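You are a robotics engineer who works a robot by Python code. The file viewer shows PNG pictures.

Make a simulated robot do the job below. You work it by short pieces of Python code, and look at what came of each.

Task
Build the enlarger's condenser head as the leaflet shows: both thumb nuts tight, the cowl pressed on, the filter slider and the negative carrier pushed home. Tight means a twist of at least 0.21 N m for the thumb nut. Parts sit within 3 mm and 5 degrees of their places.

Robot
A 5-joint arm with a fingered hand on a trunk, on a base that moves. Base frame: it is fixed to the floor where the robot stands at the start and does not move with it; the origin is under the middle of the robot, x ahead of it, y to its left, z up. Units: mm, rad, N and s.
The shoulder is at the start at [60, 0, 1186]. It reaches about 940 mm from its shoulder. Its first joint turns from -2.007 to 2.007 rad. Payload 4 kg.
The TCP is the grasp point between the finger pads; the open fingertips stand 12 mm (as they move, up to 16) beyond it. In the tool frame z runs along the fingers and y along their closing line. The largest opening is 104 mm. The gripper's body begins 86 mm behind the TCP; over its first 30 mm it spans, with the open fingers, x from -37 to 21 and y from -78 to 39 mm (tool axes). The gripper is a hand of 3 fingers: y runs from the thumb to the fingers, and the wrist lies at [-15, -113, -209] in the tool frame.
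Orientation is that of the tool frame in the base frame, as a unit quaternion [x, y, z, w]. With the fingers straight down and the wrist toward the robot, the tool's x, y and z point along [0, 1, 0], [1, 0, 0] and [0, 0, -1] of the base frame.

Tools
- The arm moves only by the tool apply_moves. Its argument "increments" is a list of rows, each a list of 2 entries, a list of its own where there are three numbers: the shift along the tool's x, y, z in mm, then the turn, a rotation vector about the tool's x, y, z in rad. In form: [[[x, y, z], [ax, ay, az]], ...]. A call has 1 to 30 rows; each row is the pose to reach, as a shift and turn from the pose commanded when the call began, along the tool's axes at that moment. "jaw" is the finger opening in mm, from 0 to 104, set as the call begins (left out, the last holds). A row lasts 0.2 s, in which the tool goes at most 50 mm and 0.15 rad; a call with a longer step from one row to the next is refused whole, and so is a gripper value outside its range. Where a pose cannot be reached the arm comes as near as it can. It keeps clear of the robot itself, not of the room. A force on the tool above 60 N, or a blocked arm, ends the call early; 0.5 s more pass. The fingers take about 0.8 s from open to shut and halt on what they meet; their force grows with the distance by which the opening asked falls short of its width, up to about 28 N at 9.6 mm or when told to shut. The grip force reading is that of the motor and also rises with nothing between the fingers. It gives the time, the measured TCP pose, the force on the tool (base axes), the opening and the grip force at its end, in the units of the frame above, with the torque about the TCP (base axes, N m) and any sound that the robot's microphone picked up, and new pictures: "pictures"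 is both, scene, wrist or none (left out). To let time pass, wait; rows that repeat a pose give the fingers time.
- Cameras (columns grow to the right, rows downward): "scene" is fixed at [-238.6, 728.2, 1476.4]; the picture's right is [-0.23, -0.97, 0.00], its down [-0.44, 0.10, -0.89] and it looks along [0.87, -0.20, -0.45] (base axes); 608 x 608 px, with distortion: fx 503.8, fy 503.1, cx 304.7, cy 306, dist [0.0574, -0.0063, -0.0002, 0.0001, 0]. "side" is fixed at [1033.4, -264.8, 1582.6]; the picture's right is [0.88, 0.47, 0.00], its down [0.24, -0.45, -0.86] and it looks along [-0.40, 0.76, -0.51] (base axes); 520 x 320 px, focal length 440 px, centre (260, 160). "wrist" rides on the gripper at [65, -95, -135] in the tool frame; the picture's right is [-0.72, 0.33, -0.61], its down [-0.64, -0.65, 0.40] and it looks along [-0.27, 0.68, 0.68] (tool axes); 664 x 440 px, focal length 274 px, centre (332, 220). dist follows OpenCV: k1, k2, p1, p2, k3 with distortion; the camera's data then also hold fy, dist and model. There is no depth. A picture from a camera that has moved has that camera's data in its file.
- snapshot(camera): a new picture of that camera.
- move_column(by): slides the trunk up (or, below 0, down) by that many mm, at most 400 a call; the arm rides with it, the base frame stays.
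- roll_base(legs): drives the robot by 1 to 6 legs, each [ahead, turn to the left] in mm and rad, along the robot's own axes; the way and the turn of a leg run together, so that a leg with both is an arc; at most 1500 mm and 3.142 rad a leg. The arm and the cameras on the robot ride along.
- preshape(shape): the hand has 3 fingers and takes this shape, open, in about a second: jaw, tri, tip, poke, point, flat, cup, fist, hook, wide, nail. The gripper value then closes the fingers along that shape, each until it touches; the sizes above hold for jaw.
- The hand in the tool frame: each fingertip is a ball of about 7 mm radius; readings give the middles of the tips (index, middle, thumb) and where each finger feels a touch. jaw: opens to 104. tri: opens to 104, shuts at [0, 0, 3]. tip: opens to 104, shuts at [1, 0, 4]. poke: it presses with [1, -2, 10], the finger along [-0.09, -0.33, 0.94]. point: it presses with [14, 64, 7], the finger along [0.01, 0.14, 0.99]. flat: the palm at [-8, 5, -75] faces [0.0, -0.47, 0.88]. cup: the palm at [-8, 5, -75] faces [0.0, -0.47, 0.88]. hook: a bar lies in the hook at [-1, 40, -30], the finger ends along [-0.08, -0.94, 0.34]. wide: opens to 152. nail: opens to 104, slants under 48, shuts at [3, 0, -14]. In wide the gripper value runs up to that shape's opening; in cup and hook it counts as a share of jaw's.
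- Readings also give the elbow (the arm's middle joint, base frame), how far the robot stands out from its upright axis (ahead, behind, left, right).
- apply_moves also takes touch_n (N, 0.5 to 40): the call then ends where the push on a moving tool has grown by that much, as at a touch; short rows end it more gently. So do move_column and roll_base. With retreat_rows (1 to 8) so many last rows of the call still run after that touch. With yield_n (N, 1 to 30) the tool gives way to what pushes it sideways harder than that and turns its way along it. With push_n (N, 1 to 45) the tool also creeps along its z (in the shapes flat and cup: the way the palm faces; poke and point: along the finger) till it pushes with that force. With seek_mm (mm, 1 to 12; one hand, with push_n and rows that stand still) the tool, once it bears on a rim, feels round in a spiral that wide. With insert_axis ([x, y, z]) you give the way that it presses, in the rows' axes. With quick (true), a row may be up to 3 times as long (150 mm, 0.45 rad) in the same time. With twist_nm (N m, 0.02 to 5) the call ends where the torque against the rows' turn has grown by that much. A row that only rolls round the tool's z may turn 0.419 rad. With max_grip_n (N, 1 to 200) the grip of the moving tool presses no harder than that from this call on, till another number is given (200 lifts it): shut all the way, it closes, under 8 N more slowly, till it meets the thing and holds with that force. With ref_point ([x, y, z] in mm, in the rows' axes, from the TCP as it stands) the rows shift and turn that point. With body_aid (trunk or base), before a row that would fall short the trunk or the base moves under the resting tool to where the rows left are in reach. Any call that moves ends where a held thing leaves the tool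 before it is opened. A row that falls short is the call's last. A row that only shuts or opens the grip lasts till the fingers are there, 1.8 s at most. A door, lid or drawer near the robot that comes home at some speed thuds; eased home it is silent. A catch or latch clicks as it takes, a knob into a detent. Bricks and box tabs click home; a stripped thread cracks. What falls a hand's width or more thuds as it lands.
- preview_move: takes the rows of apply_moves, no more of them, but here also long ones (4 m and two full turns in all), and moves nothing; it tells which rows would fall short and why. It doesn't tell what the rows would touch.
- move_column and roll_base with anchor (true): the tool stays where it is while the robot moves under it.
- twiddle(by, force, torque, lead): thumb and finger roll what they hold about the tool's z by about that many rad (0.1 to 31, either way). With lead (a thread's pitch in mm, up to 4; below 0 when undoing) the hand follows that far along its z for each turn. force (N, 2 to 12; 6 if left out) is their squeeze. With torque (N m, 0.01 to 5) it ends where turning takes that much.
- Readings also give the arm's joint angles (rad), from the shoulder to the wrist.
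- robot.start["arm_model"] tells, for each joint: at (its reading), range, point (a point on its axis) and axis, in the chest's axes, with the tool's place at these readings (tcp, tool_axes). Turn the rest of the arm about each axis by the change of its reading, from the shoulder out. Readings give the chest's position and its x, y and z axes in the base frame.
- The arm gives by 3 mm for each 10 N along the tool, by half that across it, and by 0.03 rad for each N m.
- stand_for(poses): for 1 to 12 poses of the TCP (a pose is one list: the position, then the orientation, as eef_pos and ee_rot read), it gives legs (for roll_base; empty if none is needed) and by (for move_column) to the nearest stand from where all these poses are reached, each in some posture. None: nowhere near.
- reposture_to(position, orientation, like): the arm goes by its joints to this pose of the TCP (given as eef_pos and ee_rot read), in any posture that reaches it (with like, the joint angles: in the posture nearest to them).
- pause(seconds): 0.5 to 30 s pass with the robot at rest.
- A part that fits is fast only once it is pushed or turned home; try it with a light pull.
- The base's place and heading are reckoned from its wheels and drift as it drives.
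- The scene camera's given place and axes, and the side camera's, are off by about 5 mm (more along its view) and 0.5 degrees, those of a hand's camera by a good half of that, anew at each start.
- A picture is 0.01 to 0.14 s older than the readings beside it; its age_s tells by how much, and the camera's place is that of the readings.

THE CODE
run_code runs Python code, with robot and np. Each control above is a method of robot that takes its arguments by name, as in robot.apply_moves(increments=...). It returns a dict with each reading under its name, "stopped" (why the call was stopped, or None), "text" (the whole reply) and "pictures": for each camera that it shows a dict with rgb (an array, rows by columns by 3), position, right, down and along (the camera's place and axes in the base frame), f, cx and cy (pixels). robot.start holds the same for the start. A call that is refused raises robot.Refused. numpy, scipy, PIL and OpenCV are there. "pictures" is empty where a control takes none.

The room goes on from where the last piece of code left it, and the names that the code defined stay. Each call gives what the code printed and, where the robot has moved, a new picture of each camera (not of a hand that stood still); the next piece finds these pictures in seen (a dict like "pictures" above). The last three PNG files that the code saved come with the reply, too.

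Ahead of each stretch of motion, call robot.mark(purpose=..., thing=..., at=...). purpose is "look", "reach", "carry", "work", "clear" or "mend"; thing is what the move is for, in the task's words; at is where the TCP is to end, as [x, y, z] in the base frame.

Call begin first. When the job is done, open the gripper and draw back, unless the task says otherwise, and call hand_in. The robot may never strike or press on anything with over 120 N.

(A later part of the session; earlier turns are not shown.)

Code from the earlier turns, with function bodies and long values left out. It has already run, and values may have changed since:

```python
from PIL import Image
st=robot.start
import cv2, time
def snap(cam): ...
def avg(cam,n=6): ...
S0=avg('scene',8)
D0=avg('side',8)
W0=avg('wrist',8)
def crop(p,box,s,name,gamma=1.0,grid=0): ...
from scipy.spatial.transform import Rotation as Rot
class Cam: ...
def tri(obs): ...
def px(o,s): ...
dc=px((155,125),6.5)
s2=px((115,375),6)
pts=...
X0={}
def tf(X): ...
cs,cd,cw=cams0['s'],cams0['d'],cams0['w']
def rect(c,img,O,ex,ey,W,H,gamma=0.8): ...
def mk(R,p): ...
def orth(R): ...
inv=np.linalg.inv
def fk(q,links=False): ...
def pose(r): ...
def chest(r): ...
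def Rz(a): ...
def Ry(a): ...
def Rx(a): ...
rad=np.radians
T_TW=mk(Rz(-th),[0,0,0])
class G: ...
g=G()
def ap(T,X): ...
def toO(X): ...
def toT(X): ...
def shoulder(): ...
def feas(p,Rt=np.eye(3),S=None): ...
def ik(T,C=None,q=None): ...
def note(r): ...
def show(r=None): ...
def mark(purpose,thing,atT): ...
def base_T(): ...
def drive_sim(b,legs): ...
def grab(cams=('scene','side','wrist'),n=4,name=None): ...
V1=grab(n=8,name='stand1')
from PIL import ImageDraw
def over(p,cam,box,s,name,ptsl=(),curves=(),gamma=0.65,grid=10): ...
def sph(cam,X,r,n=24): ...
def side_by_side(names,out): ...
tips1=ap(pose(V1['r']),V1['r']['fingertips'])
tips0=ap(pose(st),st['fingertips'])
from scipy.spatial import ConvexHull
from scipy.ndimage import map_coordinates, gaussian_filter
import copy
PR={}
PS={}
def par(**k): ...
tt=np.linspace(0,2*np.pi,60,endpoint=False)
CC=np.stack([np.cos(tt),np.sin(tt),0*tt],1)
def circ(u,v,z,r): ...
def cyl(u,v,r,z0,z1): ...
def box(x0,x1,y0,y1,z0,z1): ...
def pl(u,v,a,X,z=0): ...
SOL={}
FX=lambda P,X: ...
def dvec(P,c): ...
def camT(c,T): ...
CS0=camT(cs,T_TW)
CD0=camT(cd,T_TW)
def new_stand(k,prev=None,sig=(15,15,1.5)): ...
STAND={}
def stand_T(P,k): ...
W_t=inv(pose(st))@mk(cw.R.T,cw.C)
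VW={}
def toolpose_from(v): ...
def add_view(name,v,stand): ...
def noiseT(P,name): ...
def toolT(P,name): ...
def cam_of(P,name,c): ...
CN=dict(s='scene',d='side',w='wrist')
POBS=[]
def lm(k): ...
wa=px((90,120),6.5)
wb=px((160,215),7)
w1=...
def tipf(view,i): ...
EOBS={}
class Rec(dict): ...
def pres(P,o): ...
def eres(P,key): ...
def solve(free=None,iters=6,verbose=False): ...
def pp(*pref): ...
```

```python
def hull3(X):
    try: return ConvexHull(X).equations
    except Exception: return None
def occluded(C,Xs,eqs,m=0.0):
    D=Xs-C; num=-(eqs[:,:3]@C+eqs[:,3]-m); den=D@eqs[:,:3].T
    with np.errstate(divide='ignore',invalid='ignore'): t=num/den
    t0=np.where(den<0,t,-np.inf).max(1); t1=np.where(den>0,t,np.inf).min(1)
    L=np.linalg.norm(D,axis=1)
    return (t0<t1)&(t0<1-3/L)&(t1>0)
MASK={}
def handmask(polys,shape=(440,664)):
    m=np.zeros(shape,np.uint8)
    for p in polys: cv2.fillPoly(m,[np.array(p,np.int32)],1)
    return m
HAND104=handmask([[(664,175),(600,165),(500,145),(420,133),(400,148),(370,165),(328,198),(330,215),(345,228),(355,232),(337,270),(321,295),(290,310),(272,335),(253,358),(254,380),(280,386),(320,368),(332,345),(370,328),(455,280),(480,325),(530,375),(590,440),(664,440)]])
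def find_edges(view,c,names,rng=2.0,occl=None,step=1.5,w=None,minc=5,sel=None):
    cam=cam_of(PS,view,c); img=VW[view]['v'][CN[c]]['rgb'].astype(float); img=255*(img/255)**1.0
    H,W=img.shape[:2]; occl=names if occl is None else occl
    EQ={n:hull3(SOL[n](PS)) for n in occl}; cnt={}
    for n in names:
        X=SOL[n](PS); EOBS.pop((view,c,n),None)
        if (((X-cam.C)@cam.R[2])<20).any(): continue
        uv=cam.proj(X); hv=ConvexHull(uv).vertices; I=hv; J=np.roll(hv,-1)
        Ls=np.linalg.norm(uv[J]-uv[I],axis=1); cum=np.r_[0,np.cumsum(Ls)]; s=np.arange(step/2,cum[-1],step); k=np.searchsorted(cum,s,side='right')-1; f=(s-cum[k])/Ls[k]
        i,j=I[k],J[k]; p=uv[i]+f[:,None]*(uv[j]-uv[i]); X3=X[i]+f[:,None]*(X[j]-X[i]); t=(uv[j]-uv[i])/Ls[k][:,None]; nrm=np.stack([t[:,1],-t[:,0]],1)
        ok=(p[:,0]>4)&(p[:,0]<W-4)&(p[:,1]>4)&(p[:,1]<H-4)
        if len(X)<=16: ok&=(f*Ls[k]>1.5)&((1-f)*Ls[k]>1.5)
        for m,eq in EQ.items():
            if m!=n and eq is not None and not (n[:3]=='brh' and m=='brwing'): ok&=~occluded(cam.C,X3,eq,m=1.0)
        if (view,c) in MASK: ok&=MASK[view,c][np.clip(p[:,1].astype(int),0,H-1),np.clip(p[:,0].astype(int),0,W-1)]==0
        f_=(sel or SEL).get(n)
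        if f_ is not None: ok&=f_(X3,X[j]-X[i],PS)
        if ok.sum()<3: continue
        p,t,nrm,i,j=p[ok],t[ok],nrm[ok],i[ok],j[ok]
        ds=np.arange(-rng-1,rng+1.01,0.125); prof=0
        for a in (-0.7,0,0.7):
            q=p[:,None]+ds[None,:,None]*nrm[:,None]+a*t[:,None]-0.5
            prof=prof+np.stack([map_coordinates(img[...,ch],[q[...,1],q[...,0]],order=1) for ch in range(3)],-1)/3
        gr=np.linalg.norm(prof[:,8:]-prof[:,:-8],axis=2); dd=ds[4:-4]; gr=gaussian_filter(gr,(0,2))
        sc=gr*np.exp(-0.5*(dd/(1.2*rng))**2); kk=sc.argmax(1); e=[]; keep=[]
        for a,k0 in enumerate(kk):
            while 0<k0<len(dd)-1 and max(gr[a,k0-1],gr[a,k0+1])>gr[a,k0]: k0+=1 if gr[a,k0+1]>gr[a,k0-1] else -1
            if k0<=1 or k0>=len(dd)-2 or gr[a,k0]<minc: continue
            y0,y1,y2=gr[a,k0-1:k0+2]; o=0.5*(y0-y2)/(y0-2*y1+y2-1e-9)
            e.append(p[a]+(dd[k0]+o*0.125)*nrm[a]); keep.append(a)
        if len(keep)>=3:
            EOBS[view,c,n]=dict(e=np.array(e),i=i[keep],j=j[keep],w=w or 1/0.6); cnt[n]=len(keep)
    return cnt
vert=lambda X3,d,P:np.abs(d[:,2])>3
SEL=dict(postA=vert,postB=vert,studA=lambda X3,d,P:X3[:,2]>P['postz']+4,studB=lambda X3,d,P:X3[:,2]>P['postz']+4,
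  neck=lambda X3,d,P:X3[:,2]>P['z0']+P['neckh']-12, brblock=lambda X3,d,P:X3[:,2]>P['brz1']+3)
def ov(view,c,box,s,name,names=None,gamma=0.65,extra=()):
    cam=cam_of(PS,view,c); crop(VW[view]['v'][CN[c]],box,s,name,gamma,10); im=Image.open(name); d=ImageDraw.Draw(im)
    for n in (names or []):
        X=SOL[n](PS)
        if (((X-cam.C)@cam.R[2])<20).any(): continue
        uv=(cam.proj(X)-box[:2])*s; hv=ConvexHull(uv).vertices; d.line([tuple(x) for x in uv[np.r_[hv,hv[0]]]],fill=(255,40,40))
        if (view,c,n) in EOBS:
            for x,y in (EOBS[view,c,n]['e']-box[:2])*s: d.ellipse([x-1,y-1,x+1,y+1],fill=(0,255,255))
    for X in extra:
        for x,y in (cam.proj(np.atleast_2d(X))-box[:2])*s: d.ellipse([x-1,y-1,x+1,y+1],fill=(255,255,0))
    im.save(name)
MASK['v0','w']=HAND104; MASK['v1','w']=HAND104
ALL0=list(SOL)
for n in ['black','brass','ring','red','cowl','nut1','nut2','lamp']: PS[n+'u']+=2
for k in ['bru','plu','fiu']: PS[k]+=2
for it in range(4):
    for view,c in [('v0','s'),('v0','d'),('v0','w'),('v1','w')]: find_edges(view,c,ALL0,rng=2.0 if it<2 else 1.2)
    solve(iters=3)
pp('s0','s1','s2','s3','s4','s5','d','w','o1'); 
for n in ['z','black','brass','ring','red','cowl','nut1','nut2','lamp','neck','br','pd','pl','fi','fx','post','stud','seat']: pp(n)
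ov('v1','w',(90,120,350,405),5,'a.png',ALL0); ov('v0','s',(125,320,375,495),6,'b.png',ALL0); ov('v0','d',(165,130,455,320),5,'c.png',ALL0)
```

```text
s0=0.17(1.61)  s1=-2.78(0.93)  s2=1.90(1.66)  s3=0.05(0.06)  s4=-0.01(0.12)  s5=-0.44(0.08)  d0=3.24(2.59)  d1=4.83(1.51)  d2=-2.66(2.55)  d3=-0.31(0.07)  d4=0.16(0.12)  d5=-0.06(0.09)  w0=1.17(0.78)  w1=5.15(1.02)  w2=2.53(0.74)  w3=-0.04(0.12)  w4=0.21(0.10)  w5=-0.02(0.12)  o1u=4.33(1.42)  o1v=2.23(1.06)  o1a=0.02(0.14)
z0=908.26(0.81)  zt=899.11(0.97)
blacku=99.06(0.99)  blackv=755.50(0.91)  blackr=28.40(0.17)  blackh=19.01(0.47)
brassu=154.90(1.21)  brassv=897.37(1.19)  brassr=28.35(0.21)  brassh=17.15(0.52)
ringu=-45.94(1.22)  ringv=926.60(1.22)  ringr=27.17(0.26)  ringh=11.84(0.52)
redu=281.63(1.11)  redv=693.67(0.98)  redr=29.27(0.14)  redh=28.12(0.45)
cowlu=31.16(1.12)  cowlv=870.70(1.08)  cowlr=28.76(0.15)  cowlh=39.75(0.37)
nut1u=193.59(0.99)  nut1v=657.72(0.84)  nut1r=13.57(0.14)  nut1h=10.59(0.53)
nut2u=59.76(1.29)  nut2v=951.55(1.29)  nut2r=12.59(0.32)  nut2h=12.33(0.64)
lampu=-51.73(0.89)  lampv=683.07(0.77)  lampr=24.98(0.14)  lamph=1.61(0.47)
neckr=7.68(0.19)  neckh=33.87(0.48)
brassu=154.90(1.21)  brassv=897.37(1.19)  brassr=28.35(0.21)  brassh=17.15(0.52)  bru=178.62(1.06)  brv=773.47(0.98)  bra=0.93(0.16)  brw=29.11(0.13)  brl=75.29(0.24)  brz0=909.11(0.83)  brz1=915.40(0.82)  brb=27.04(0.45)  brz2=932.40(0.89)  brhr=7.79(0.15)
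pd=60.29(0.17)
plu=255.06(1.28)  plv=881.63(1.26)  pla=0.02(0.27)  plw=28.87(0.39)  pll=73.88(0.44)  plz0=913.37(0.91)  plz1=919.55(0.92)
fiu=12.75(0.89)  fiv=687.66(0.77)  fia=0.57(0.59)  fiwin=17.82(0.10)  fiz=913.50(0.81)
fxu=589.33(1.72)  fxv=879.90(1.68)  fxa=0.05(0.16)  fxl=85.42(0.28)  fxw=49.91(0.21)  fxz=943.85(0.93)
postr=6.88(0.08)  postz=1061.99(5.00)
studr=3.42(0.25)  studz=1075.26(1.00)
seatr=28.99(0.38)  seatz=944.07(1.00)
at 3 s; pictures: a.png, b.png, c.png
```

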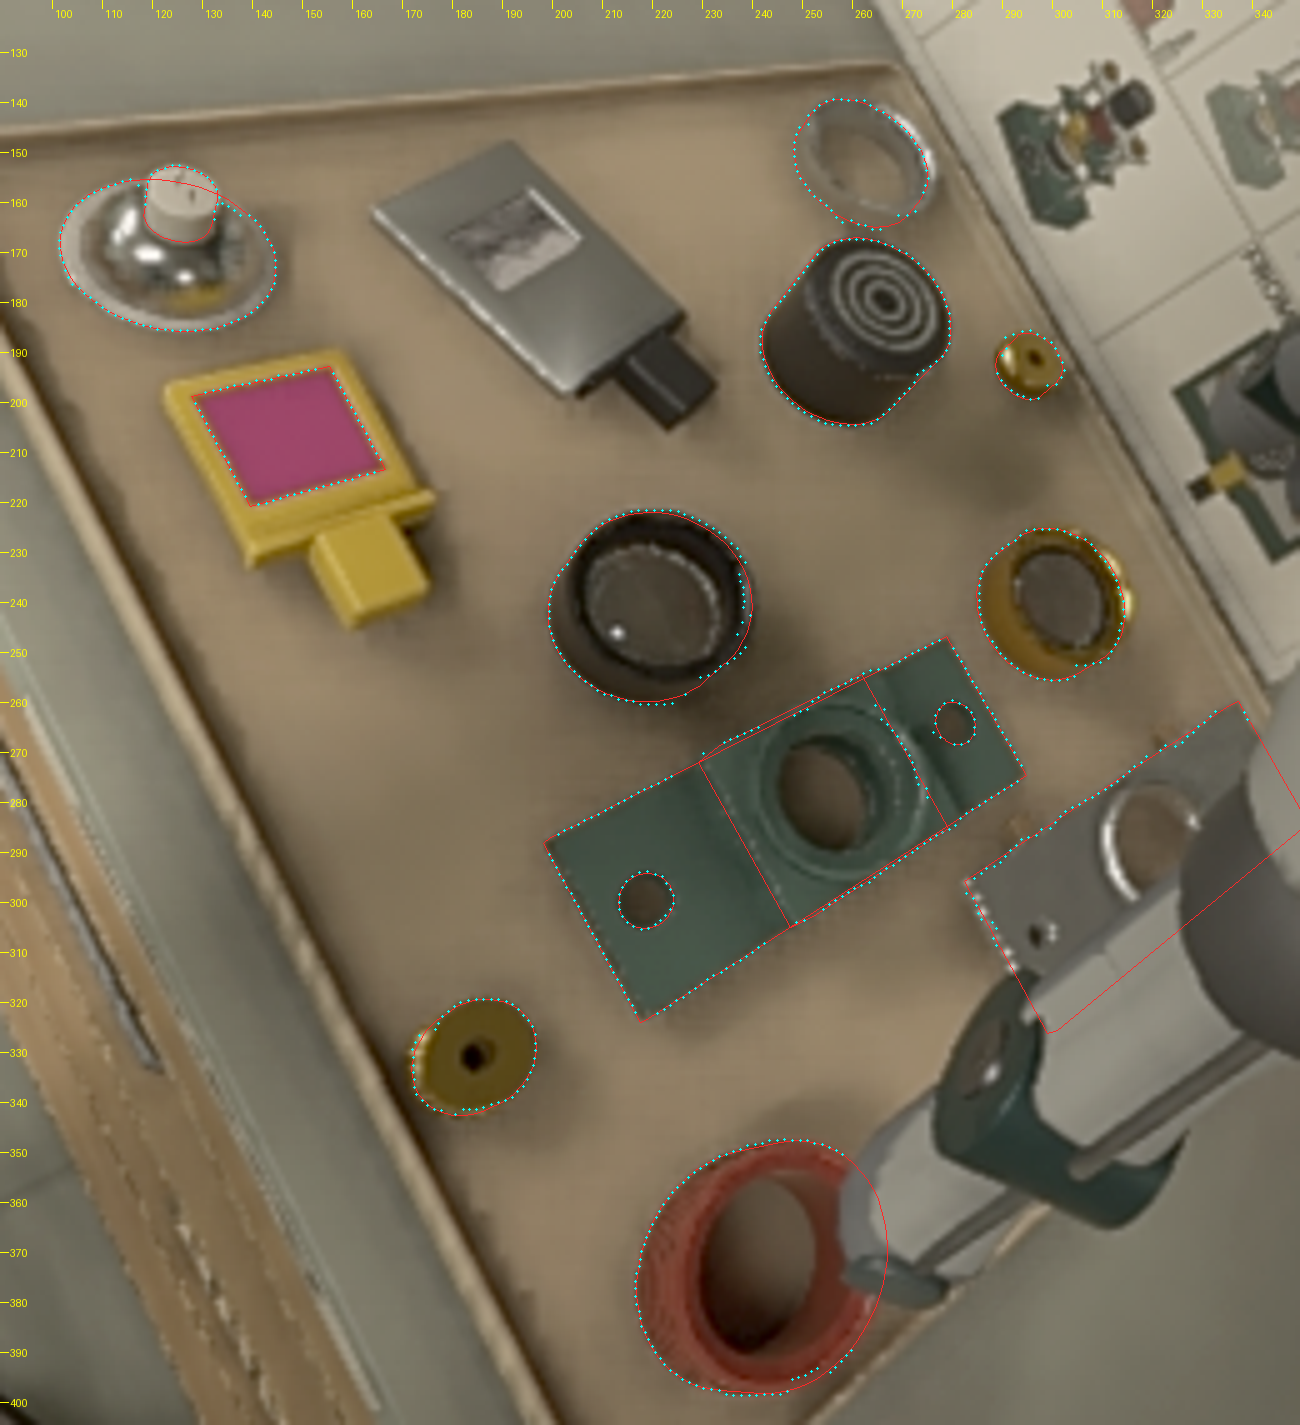

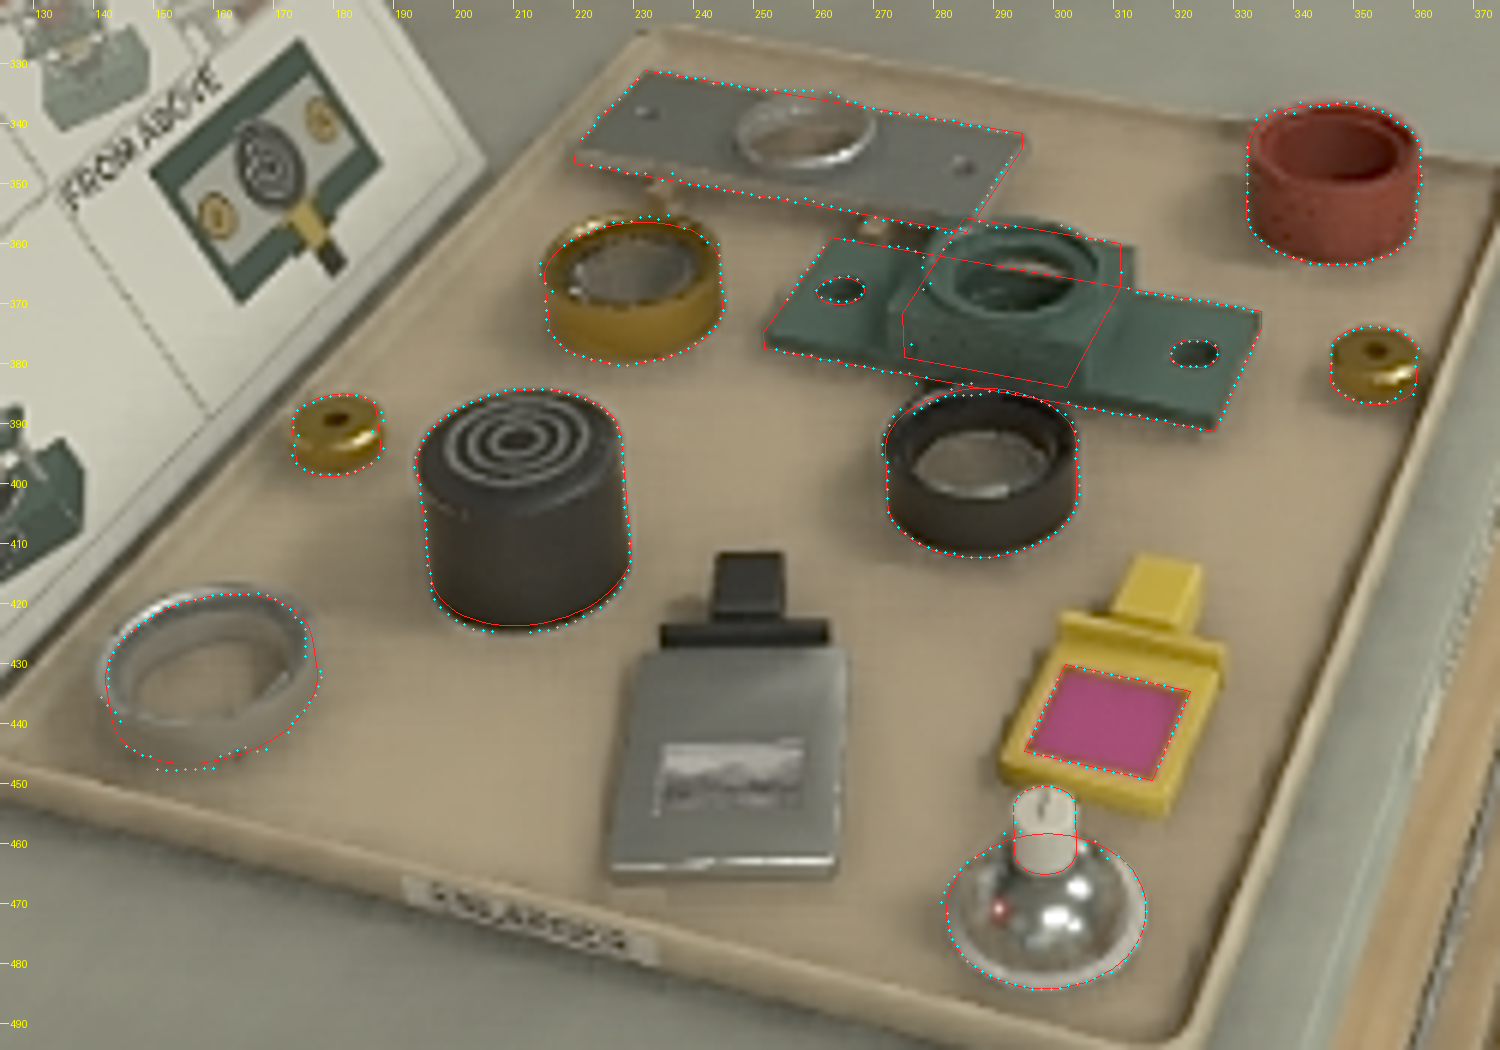

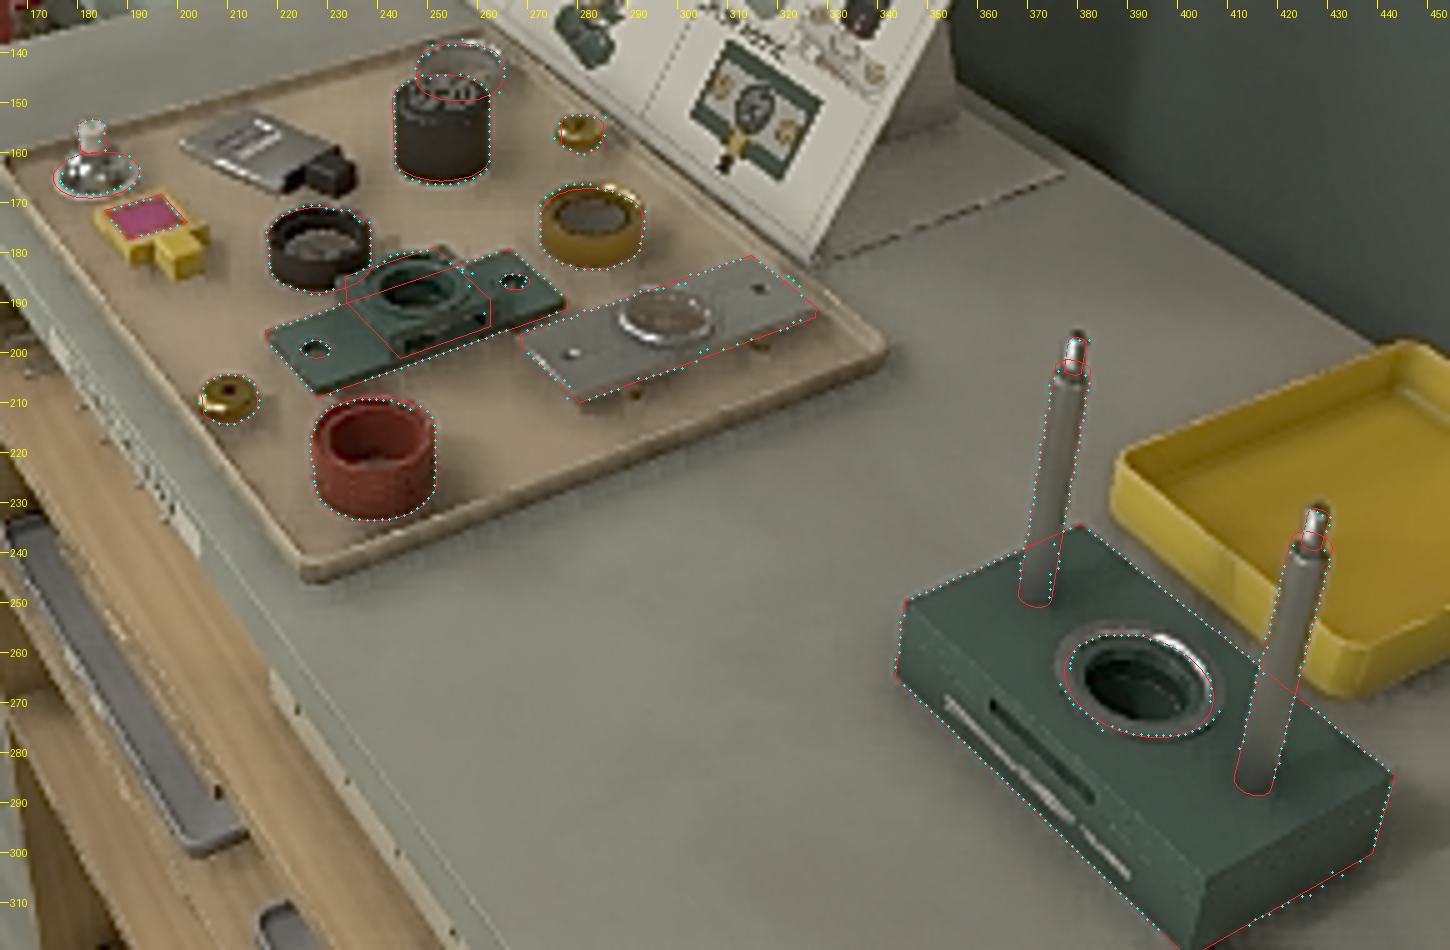

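```python
for n in ['black','brass','ring','red','cowl','nut1','nut2']:
    par(**{n+'b':(908 if n[:3]!='nut' and n!='cowl' else 906,3), n+'t':(PS['z0']+PS[n+'h'],3)})
    SOL[n]=(lambda n:lambda P:cyl(P[n+'u'],P[n+'v'],P[n+'r'],P[n+'b'],P[n+'t']))(n)
par(seatr=(33,1),seatz=(945,1),brb=(30,0.5),postz=(1057,2),ringr=(28.2,.3),ringt=(922.5,1),brasst=(927,0.7),studz=(1078,1))
SEL['ring']=lambda X3,d,P:X3[:,2]<-1
for k in list(EOBS):
    if k[2]=='ring': EOBS.pop(k)
ringtop=lambda P:np.array([P['ringu'],P['ringv'],P['ringt']])
POBS+= [('v0','s',ringtop,s2(266,326),0.4),('v0','d',ringtop,dc(665,110),0.5),('v1','w',ringtop,wa(1137,196),0.4)]
for it in range(3):
    for view,c in [('v0','s'),('v0','d'),('v0','w'),('v1','w')]: find_edges(view,c,ALL0,rng=1.0)
    solve(iters=3)
for n in ['o1','w','black','brass','ring','fx','seat']: pp(n)
g.T_TO=stand_T(PS,g.stand)
def blend(P,r):
    P=[np.array(p,float) for p in P]; out=[P[0]]
    for i in range(1,len(P)-1):
        a,b,c=P[i-1],P[i],P[i+1]; la,lc=np.linalg.norm(a[:3]-b[:3]),np.linalg.norm(c[:3]-b[:3]); ri=r[i-1] if hasattr(r,'__len__') else r
        fa=min(ri/max(la,1e-6),0.5 if i>1 else 0.95); fc=min(ri/max(lc,1e-6),0.5 if i<len(P)-2 else 0.95)
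        A,C=b+(a-b)*fa,b+(c-b)*fc
        out+=[(1-t)**2*A+2*t*(1-t)*b+t*t*C for t in np.linspace(0,1,12)]
    out.append(P[-1]); D=[]
    for a,b in zip(out[:-1],out[1:]):
        n=max(1,int(np.linalg.norm(b[:3]-a[:3])/4+np.abs(b[3:]-a[3:]).sum()/0.02)); D+=[a+(b-a)*t for t in np.arange(n)/n]
    return np.array(D+[out[-1]])
def tiltR(t): return Ry(t[1])@Rx(t[0])
g.tilt=np.zeros(2)
def plan(wps,v=42,acc=14,r=40,vend=None,S=None):
    """wps: table-frame points, optionally with tilt (about x, about y) appended"""
    P=[np.r_[toT(g.cmd[:3,3]),g.tilt]]
    for w_ in wps: P.append(np.r_[w_,P[-1][3:]] if len(w_)==3 else np.array(w_,float))
    D=blend(P,r); Ts=[feas(toO(d[:3]),tiltR(d[3:]),S) for d in D]
    ds=[max(np.linalg.norm(a[:3,3]-b[:3,3]),np.linalg.norm(Rot.from_matrix(a[:3,:3].T@b[:3,:3]).as_rotvec())*340,1e-6) for a,b in zip(Ts[:-1],Ts[1:])]
    s=np.r_[0,np.cumsum(ds)]; L=s[-1]
    for n in range(1,200):
        k=np.arange(n); vv=np.minimum(np.minimum(acc*(k+0.8),(vend or acc*0.6)+acc*(n-1-k)),v)
        if vv.sum()>=L: break
    ss=np.cumsum(vv)*L/vv.sum(); Q=np.stack([np.interp(ss,s,D[:,i]) for i in range(5)],1)
    return [feas(toO(d[:3]),tiltR(d[3:]),S) for d in Q],Q[-1,3:]
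def rows_of(Ts):
    B=inv(g.cmd); return [[[round(float(x),2) for x in (B@T)[:3,3]],[round(float(x),4) for x in Rot.from_matrix((B@T)[:3,:3]).as_rotvec()]] for T in Ts]
def check(Ts):
    q=None; worst=0
    for T in Ts:
        q,e=ik(T,q=q); worst=max(worst,e)
    return worst,q
def send(Ts,quiet=False,**kw):
    r=note(robot.apply_moves(increments=rows_of(Ts),**kw)); m=pose(r); E=inv(Ts[-1])@m
    if not quiet: show(); print('    err',E[:3,3],np.round(Rot.from_matrix(E[:3,:3]).as_rotvec(),4).tolist(),'rows',len(Ts))
    g.cmd=Ts[-1] if (r['stopped'] is None and not any(k in kw for k in('push_n','yield_n','seek_mm'))) else m
    return r
def go(wps,v=42,acc=14,r=40,vend=None,hold=0,sync=False,**kw):
    if sync: g.cmd=pose(g.r)
    Ts,tl=plan(wps,v,acc,r,vend); Ts+=[Ts[-1]]*hold; e,q=check(Ts); assert e<2,(e,q); assert len(Ts)<=30,len(Ts)
    res=send(Ts,**kw); g.tilt=tl; return res
Ts,_=plan([[99,755.5,1040],[99,755.5,975]],r=120); print(len(Ts),check(Ts)); print(robot.preview_move(increments=rows_of(Ts))['text']); print(Ts[-1])
bk=np.array([PS['blacku'],PS['blackv']])
mark('reach','black lens cell',[*bk,922])
r=go([[*bk,1060],[*bk,965]],r=110,jaw=78)
print(r['fingertips'],r['joint angles'],r['stands out'],r['trunk travel left (down, up)'])
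```

```text
o1u=3.77(1.43)  o1v=2.02(1.03)  o1a=0.02(0.14)
w0=0.80(0.79)  w1=4.83(1.05)  w2=3.07(0.74)  w3=0.04(0.12)  w4=0.18(0.10)  w5=0.11(0.12)
blacku=99.33(0.98)  blackv=755.33(0.87)  blackr=28.72(0.19)  blackh=21.00(5.00)  blackb=908.84(0.56)  blackt=927.72(0.62)
brassu=154.80(1.19)  brassv=896.66(1.09)  brassr=28.18(0.22)  brassh=21.00(5.00)  brassb=908.51(0.60)  brasst=926.19(0.49)
ringu=-46.09(1.32)  ringv=927.29(1.23)  ringr=28.20(0.30)  ringh=15.00(5.00)  ringb=908.00(3.00)  ringt=921.86(0.69)
fxu=588.43(1.58)  fxv=879.56(1.60)  fxa=0.07(0.16)  fxl=85.11(0.26)  fxw=49.86(0.20)  fxz=945.02(0.60)
seatr=31.52(0.31)  seatz=945.30(0.62)
9 (np.float64(0.14624316430252865), array([-1.32,  0.47,  2.15, -0.12,  0.  ]))
every row is in reach
fingertips at the last pose, as now bent (base frame): [[474.0, 646.0, 971.0], [491.0, 647.0, 970.0], [482.0, 529.0, 972.0]]
[[ -1.    -0.02   0.   479.71]
 [ -0.02   1.     0.   588.92]
 [  0.     0.    -1.   975.  ]
 [  0.     0.     0.     1.  ]]
t 5.2 TCP(T) [ 99.2  754.78 964.  ] yaw 123.1 z [-0.001, 0.002, -1.0] F [-0.7, 0.1, 0.5] M [0.0, -0.01, 0.02] w 80.0 gf 0.1 stop None
    joints allow a turn about the tool's z of : [0.0, 0.0]
    err [ 0.41 -0.4   1.  ] [-0.002, -0.0, -0.001] rows 10
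[[6.1, 46.7, 4.1], [-11.2, 45.7, 4.3], [0.1, -46.9, 3.1]] [-1.314, 0.496, 0.0, 2.15, 0.0, -0.152, -0.002] [286.0, 286.0, 567.0, 326.0] [-699.0, 291.0]
at 5 s; pictures: scene, wrist, side
```

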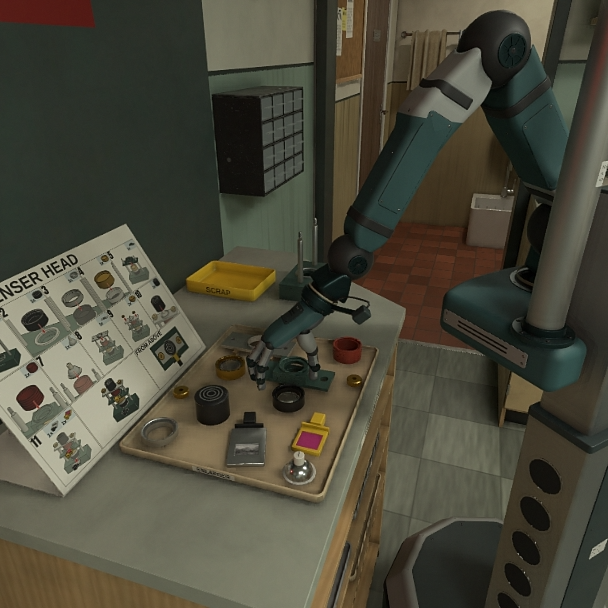

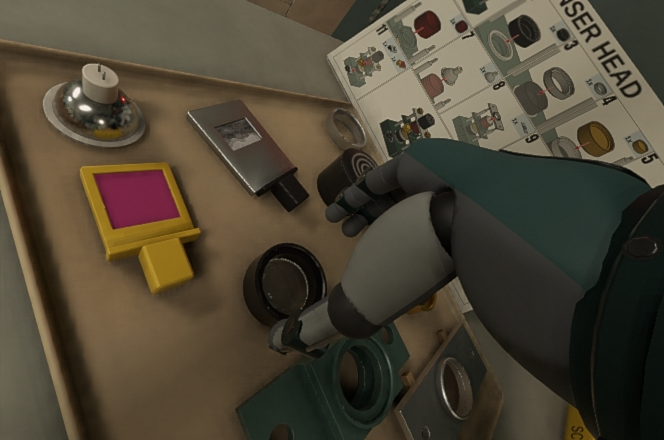

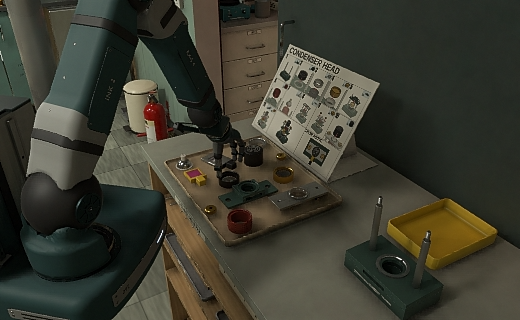

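```python
V2=grab(n=6,name='overblack'); add_view('v2',V2,1)
HAND78=handmask([[(664,175),(600,165),(500,145),(420,133),(400,148),(360,170),(321,205),(325,222),(340,238),(355,240),(337,275),(321,298),(290,310),(266,328),(266,352),(285,358),(320,362),(340,342),(370,328),(455,280),(480,325),(530,375),(590,440),(664,440)]])
MASK['v2','w']=HAND78
for it in range(4):
    for view,c in [('v2','w')]: find_edges(view,c,[n for n in ALL0 if n not in('brass','nut2')],rng=3.0 if it<2 else 1.2)
    solve(iters=3)
for n in ['o1','w','black','z','br','pl','fi','lamp','neck']: pp(n)
ov('v2','w',(30,30,520,440),3,'a.png',ALL0)
crop(V2['wrist'],(65,85,325,305),5.5,'b.png',0.6,10)
crop(V2['wrist'],(325,0,664,190),4.5,'c.png',0.9,10)
```

```text
o1u=2.63(1.22)  o1v=2.00(0.95)  o1a=-0.02(0.12)
w0=1.24(0.63)  w1=4.71(0.95)  w2=3.48(0.59)  w3=0.10(0.10)  w4=0.26(0.08)  w5=0.14(0.11)
blacku=99.56(0.95)  blackv=754.91(0.78)  blackr=28.95(0.13)  blackh=21.00(5.00)  blackb=908.88(0.49)  blackt=928.93(0.49)
z0=908.06(0.49)  zt=900.35(0.57)
brassu=154.73(1.15)  brassv=896.00(0.96)  brassr=28.12(0.22)  brassh=21.00(5.00)  bru=178.60(0.99)  brv=772.54(0.85)  bra=0.97(0.14)  brw=29.05(0.09)  brl=75.17(0.17)  brz0=909.64(0.43)  brz1=915.76(0.41)  brb=29.64(0.25)  brz2=932.42(0.44)  brhr=7.83(0.07)  brassb=908.44(0.57)  brasst=926.15(0.48)
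plu=254.70(1.16)  plv=881.54(1.05)  pla=-0.05(0.16)  plw=29.18(0.26)  pll=72.94(0.38)  plz0=913.83(0.49)  plz1=919.71(0.51)
fiu=13.26(0.87)  fiv=686.93(0.69)  fia=0.69(0.21)  fiwin=17.98(0.05)  fiz=913.49(0.46)
lampu=-51.03(0.87)  lampv=682.44(0.69)  lampr=25.07(0.08)  lamph=0.76(0.26)
neckr=7.83(0.07)  neckh=33.38(0.20)
at 5 s; pictures: a.png, b.png, c.png
```

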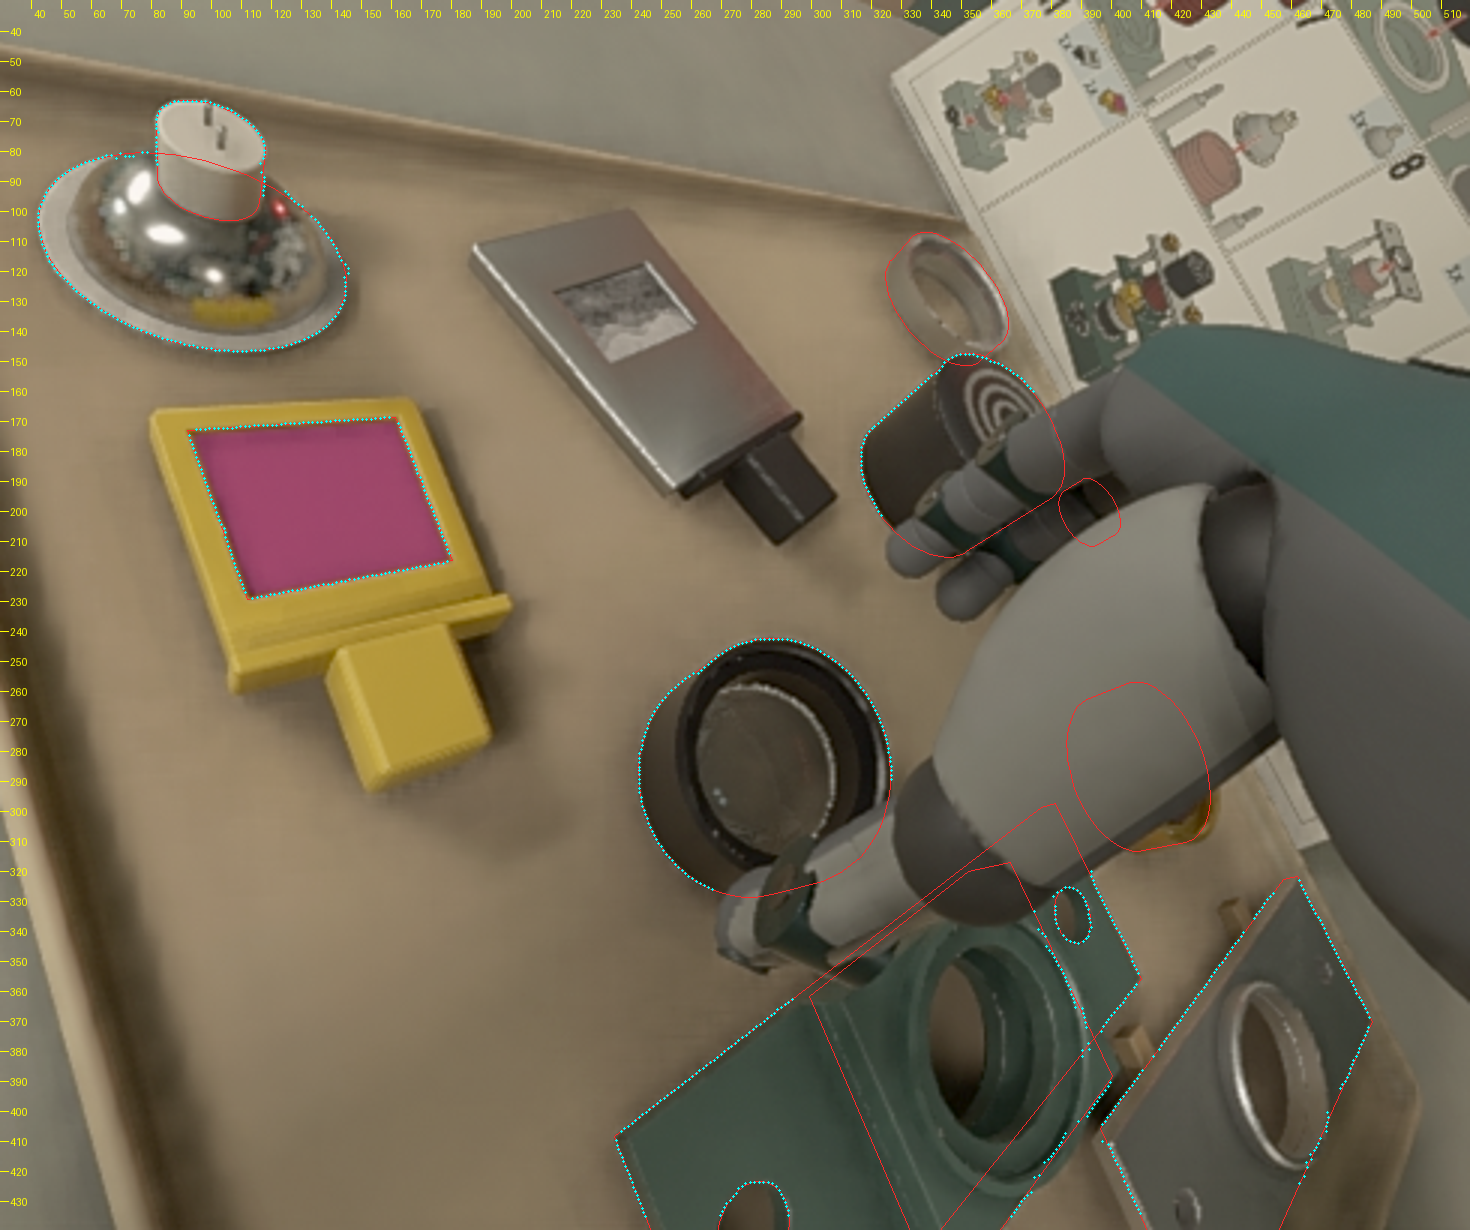

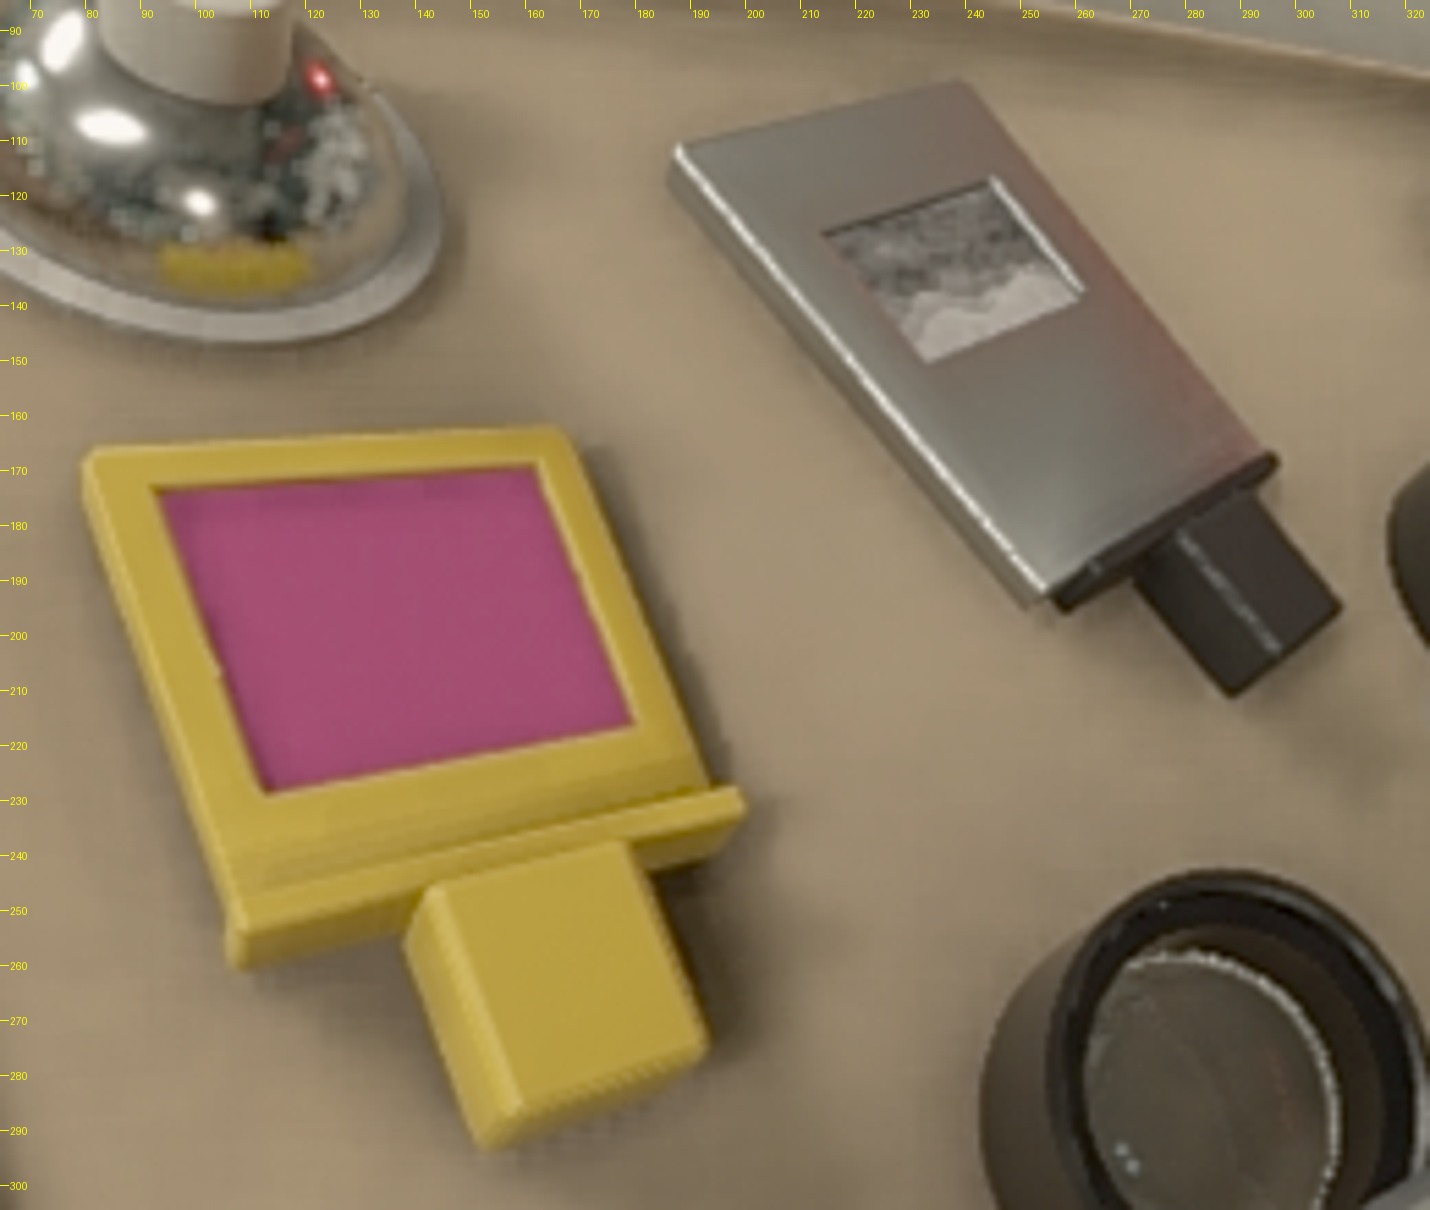

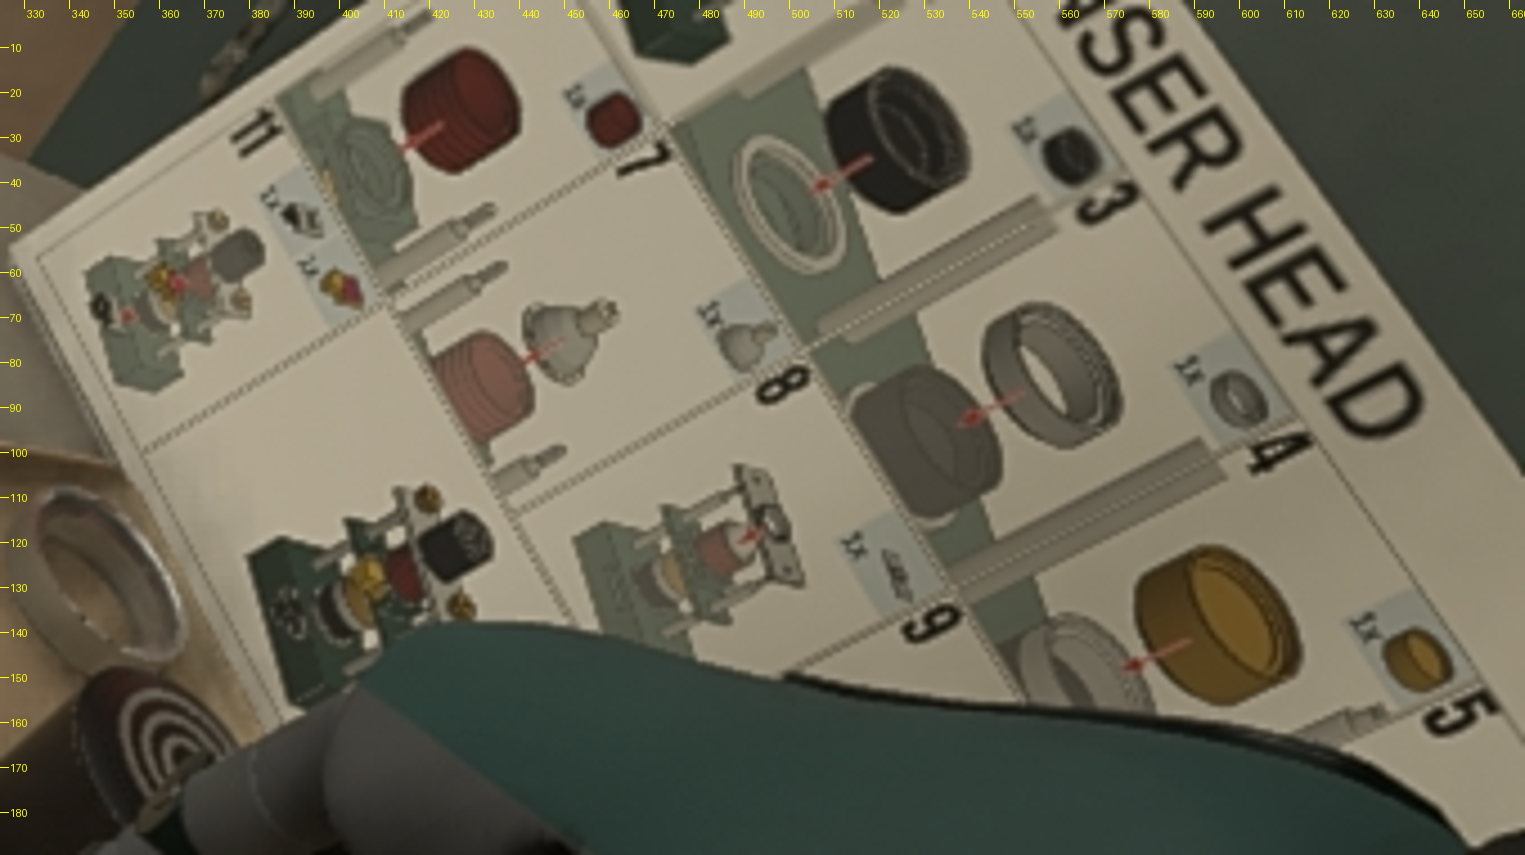

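```python
g.T_TO=stand_T(PS,g.stand)
def tcp_for(X,off,tilt=(0,0),S=None):
    """TCP (table frame) that puts the tool-frame point off at X"""
    p=np.array(X,float)
    for _ in range(4):
        T=g.T_TO@feas(toO(p),tiltR(tilt),S); p=np.array(X,float)-T[:3,:3]@off
    return p
def still(n=1,**kw):
    return send([g.cmd]*n,**kw)
p=tcp_for([PS['blacku'],PS['blackv'],924.5],[-2,0,0]); print(p)
r=go([p],acc=10,touch_n=6)
if r['stopped'] is None:
    r=still(1,jaw=0,max_grip_n=18); print(r['text'])
```

```text
[ 97.89 753.82 924.5 ]
t 7.3 TCP(T) [ 98.56 752.93 923.5 ] yaw 123.1 z [-0.003, 0.001, -1.0] F [-0.2, 0.4, -0.3] M [-0.02, -0.01, 0.01] w 80.0 gf 0.0 stop None
    joints allow a turn about the tool's z of : [0.0, 0.0]
    err [-0.08 -1.11  1.  ] [-0.002, 0.002, 0.0004] rows 4
t 9.0 TCP(T) [ 98.45 753.1  923.  ] yaw 123.2 z [-0.003, 0.001, -1.0] F [-0.2, -0.9, -0.1] M [0.0, -0.02, -0.01] w 50.3 gf 18.0 stop None
    mean force : [-0.22, -0.16, 0.08]
    touch : [[5.1, 26.1, 3.3], [-8.5, 26.6, 4.3], [0.4, -30.2, 3.4]]
    joints allow a turn about the tool's z of : [0.0, 0.0]
    err [-0.09 -0.91  1.5 ] [-0.002, 0.002, -0.0016] rows 1
time_s: 9.0
eef_pos: [478.6, 586.6, 923.0]
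ee_rot: [-0.011, 1.0, 0.001, -0.001]
ft_force: [-0.2, -0.9, -0.1]
mean force: [-0.22, -0.16, 0.08]
torque: [0.0, -0.02, -0.01]
gripper_width: 50.3
grip_force: 18.0
shape: jaw
fingertips: [[6.2, 31.5, 4.3], [-11.2, 30.8, 4.0], [0.5, -35.4, 2.6]]
touch: [[5.1, 26.1, 3.3], [-8.5, 26.6, 4.3], [0.4, -30.2, 3.4]]
joint angles: [-1.316, 0.6, 0.0, 2.145, 0.0, -0.251, -0.002]
elbow: [498.3, 302.7, 1446.1]
joints allow a turn about the tool's z of: [0.0, 0.0]
trunk travel left (down, up): [-699.0, 291.0]
robot x, y, heading: [447.9, 61.0, 0.274]
stands out: [286.0, 286.0, 558.0, 326.0]
chest position: [446.2, 61.2, 1185.4]
chest axes: [[0.9621, 0.2729, 0.0], [-0.2729, 0.9621, -0.0002], [0.0, 0.0002, 1.0]]
at 9 s; pictures: scene, wrist, side
```

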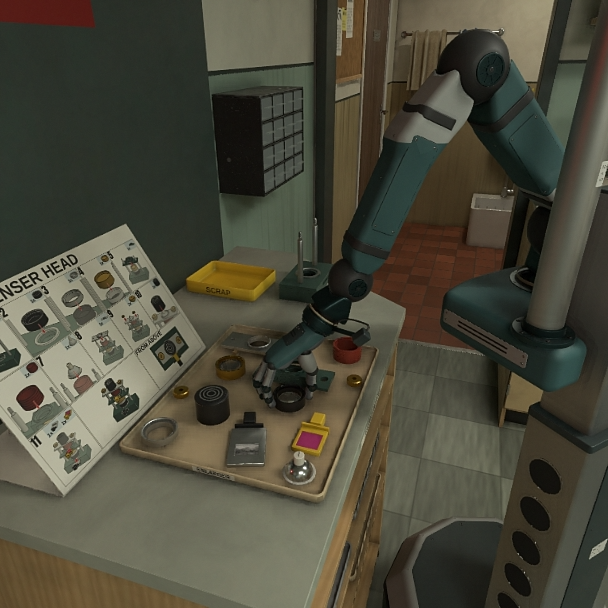

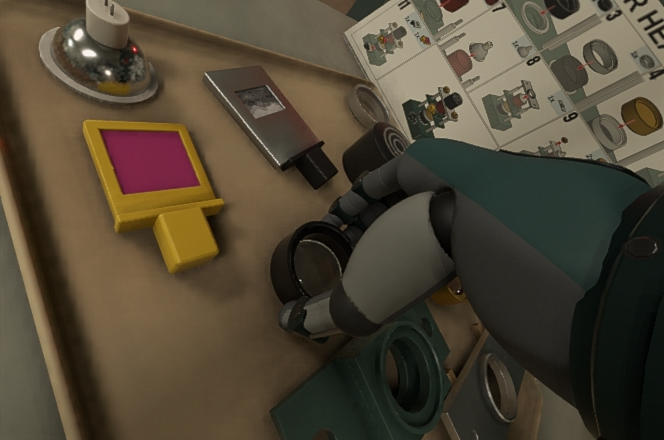

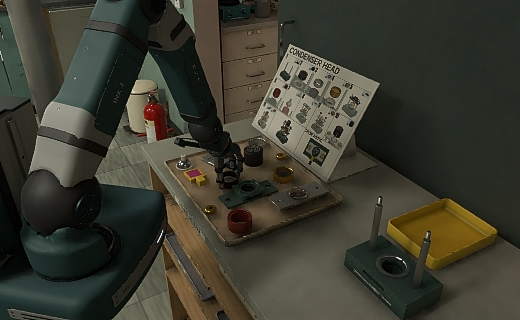

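```python
V3=grab(n=4,name='holdblack'); add_view('v3',V3,1)
def circ3(p):
    p=np.array(p)[:,:2]; A=2*(p[1:]-p[0]); b=(p[1:]**2).sum(1)-(p[0]**2).sum(); c=np.linalg.solve(A,b); return c,np.linalg.norm(p[0]-c)
print(circ3(g.r['fingertips']),circ3(g.r['touch']))
seat=np.array([PS['fxu'],PS['fxv']])
off=np.array([-1.8,-1.5,0])
p=tcp_for([*seat,977],off); p0=toT(g.cmd[:3,3])
mark('carry','black lens cell',[*p[:2],960])
r=go([[*p0[:2],1005],[540,752,1010],[p[0],p[1],1005],p],r=[50,90,25])
print(r['fingertips'],r['touch'])
```

```text
(array([-1.18, -1.56]), np.float64(33.87817531252541)) (array([-2.73, -1.59]), np.float64(28.77768181932911))
t 13.8 TCP(T) [589.07 879.63 974.5 ] yaw 68.6 z [0.002, -0.002, -1.0] F [0.8, 0.5, -1.4] M [-0.01, 0.01, 0.0] w 47.7 gf 18.2 stop None
    touch : [[5.2, 25.3, 3.4], [-10.3, 26.2, 3.8], [-0.9, -29.5, 2.4]]
    joints allow a turn about the tool's z of : [0.0, 0.0]
    err [-2.72 -0.65  2.5 ] [0.0009, -0.0027, 0.0009] rows 18
[[5.7, 29.3, 3.2], [-12.4, 30.0, 4.9], [0.5, -35.4, 2.6]] [[5.2, 25.3, 3.4], [-10.3, 26.2, 3.8], [-0.9, -29.5, 2.4]]
at 14 s; pictures: scene, wrist, side
```

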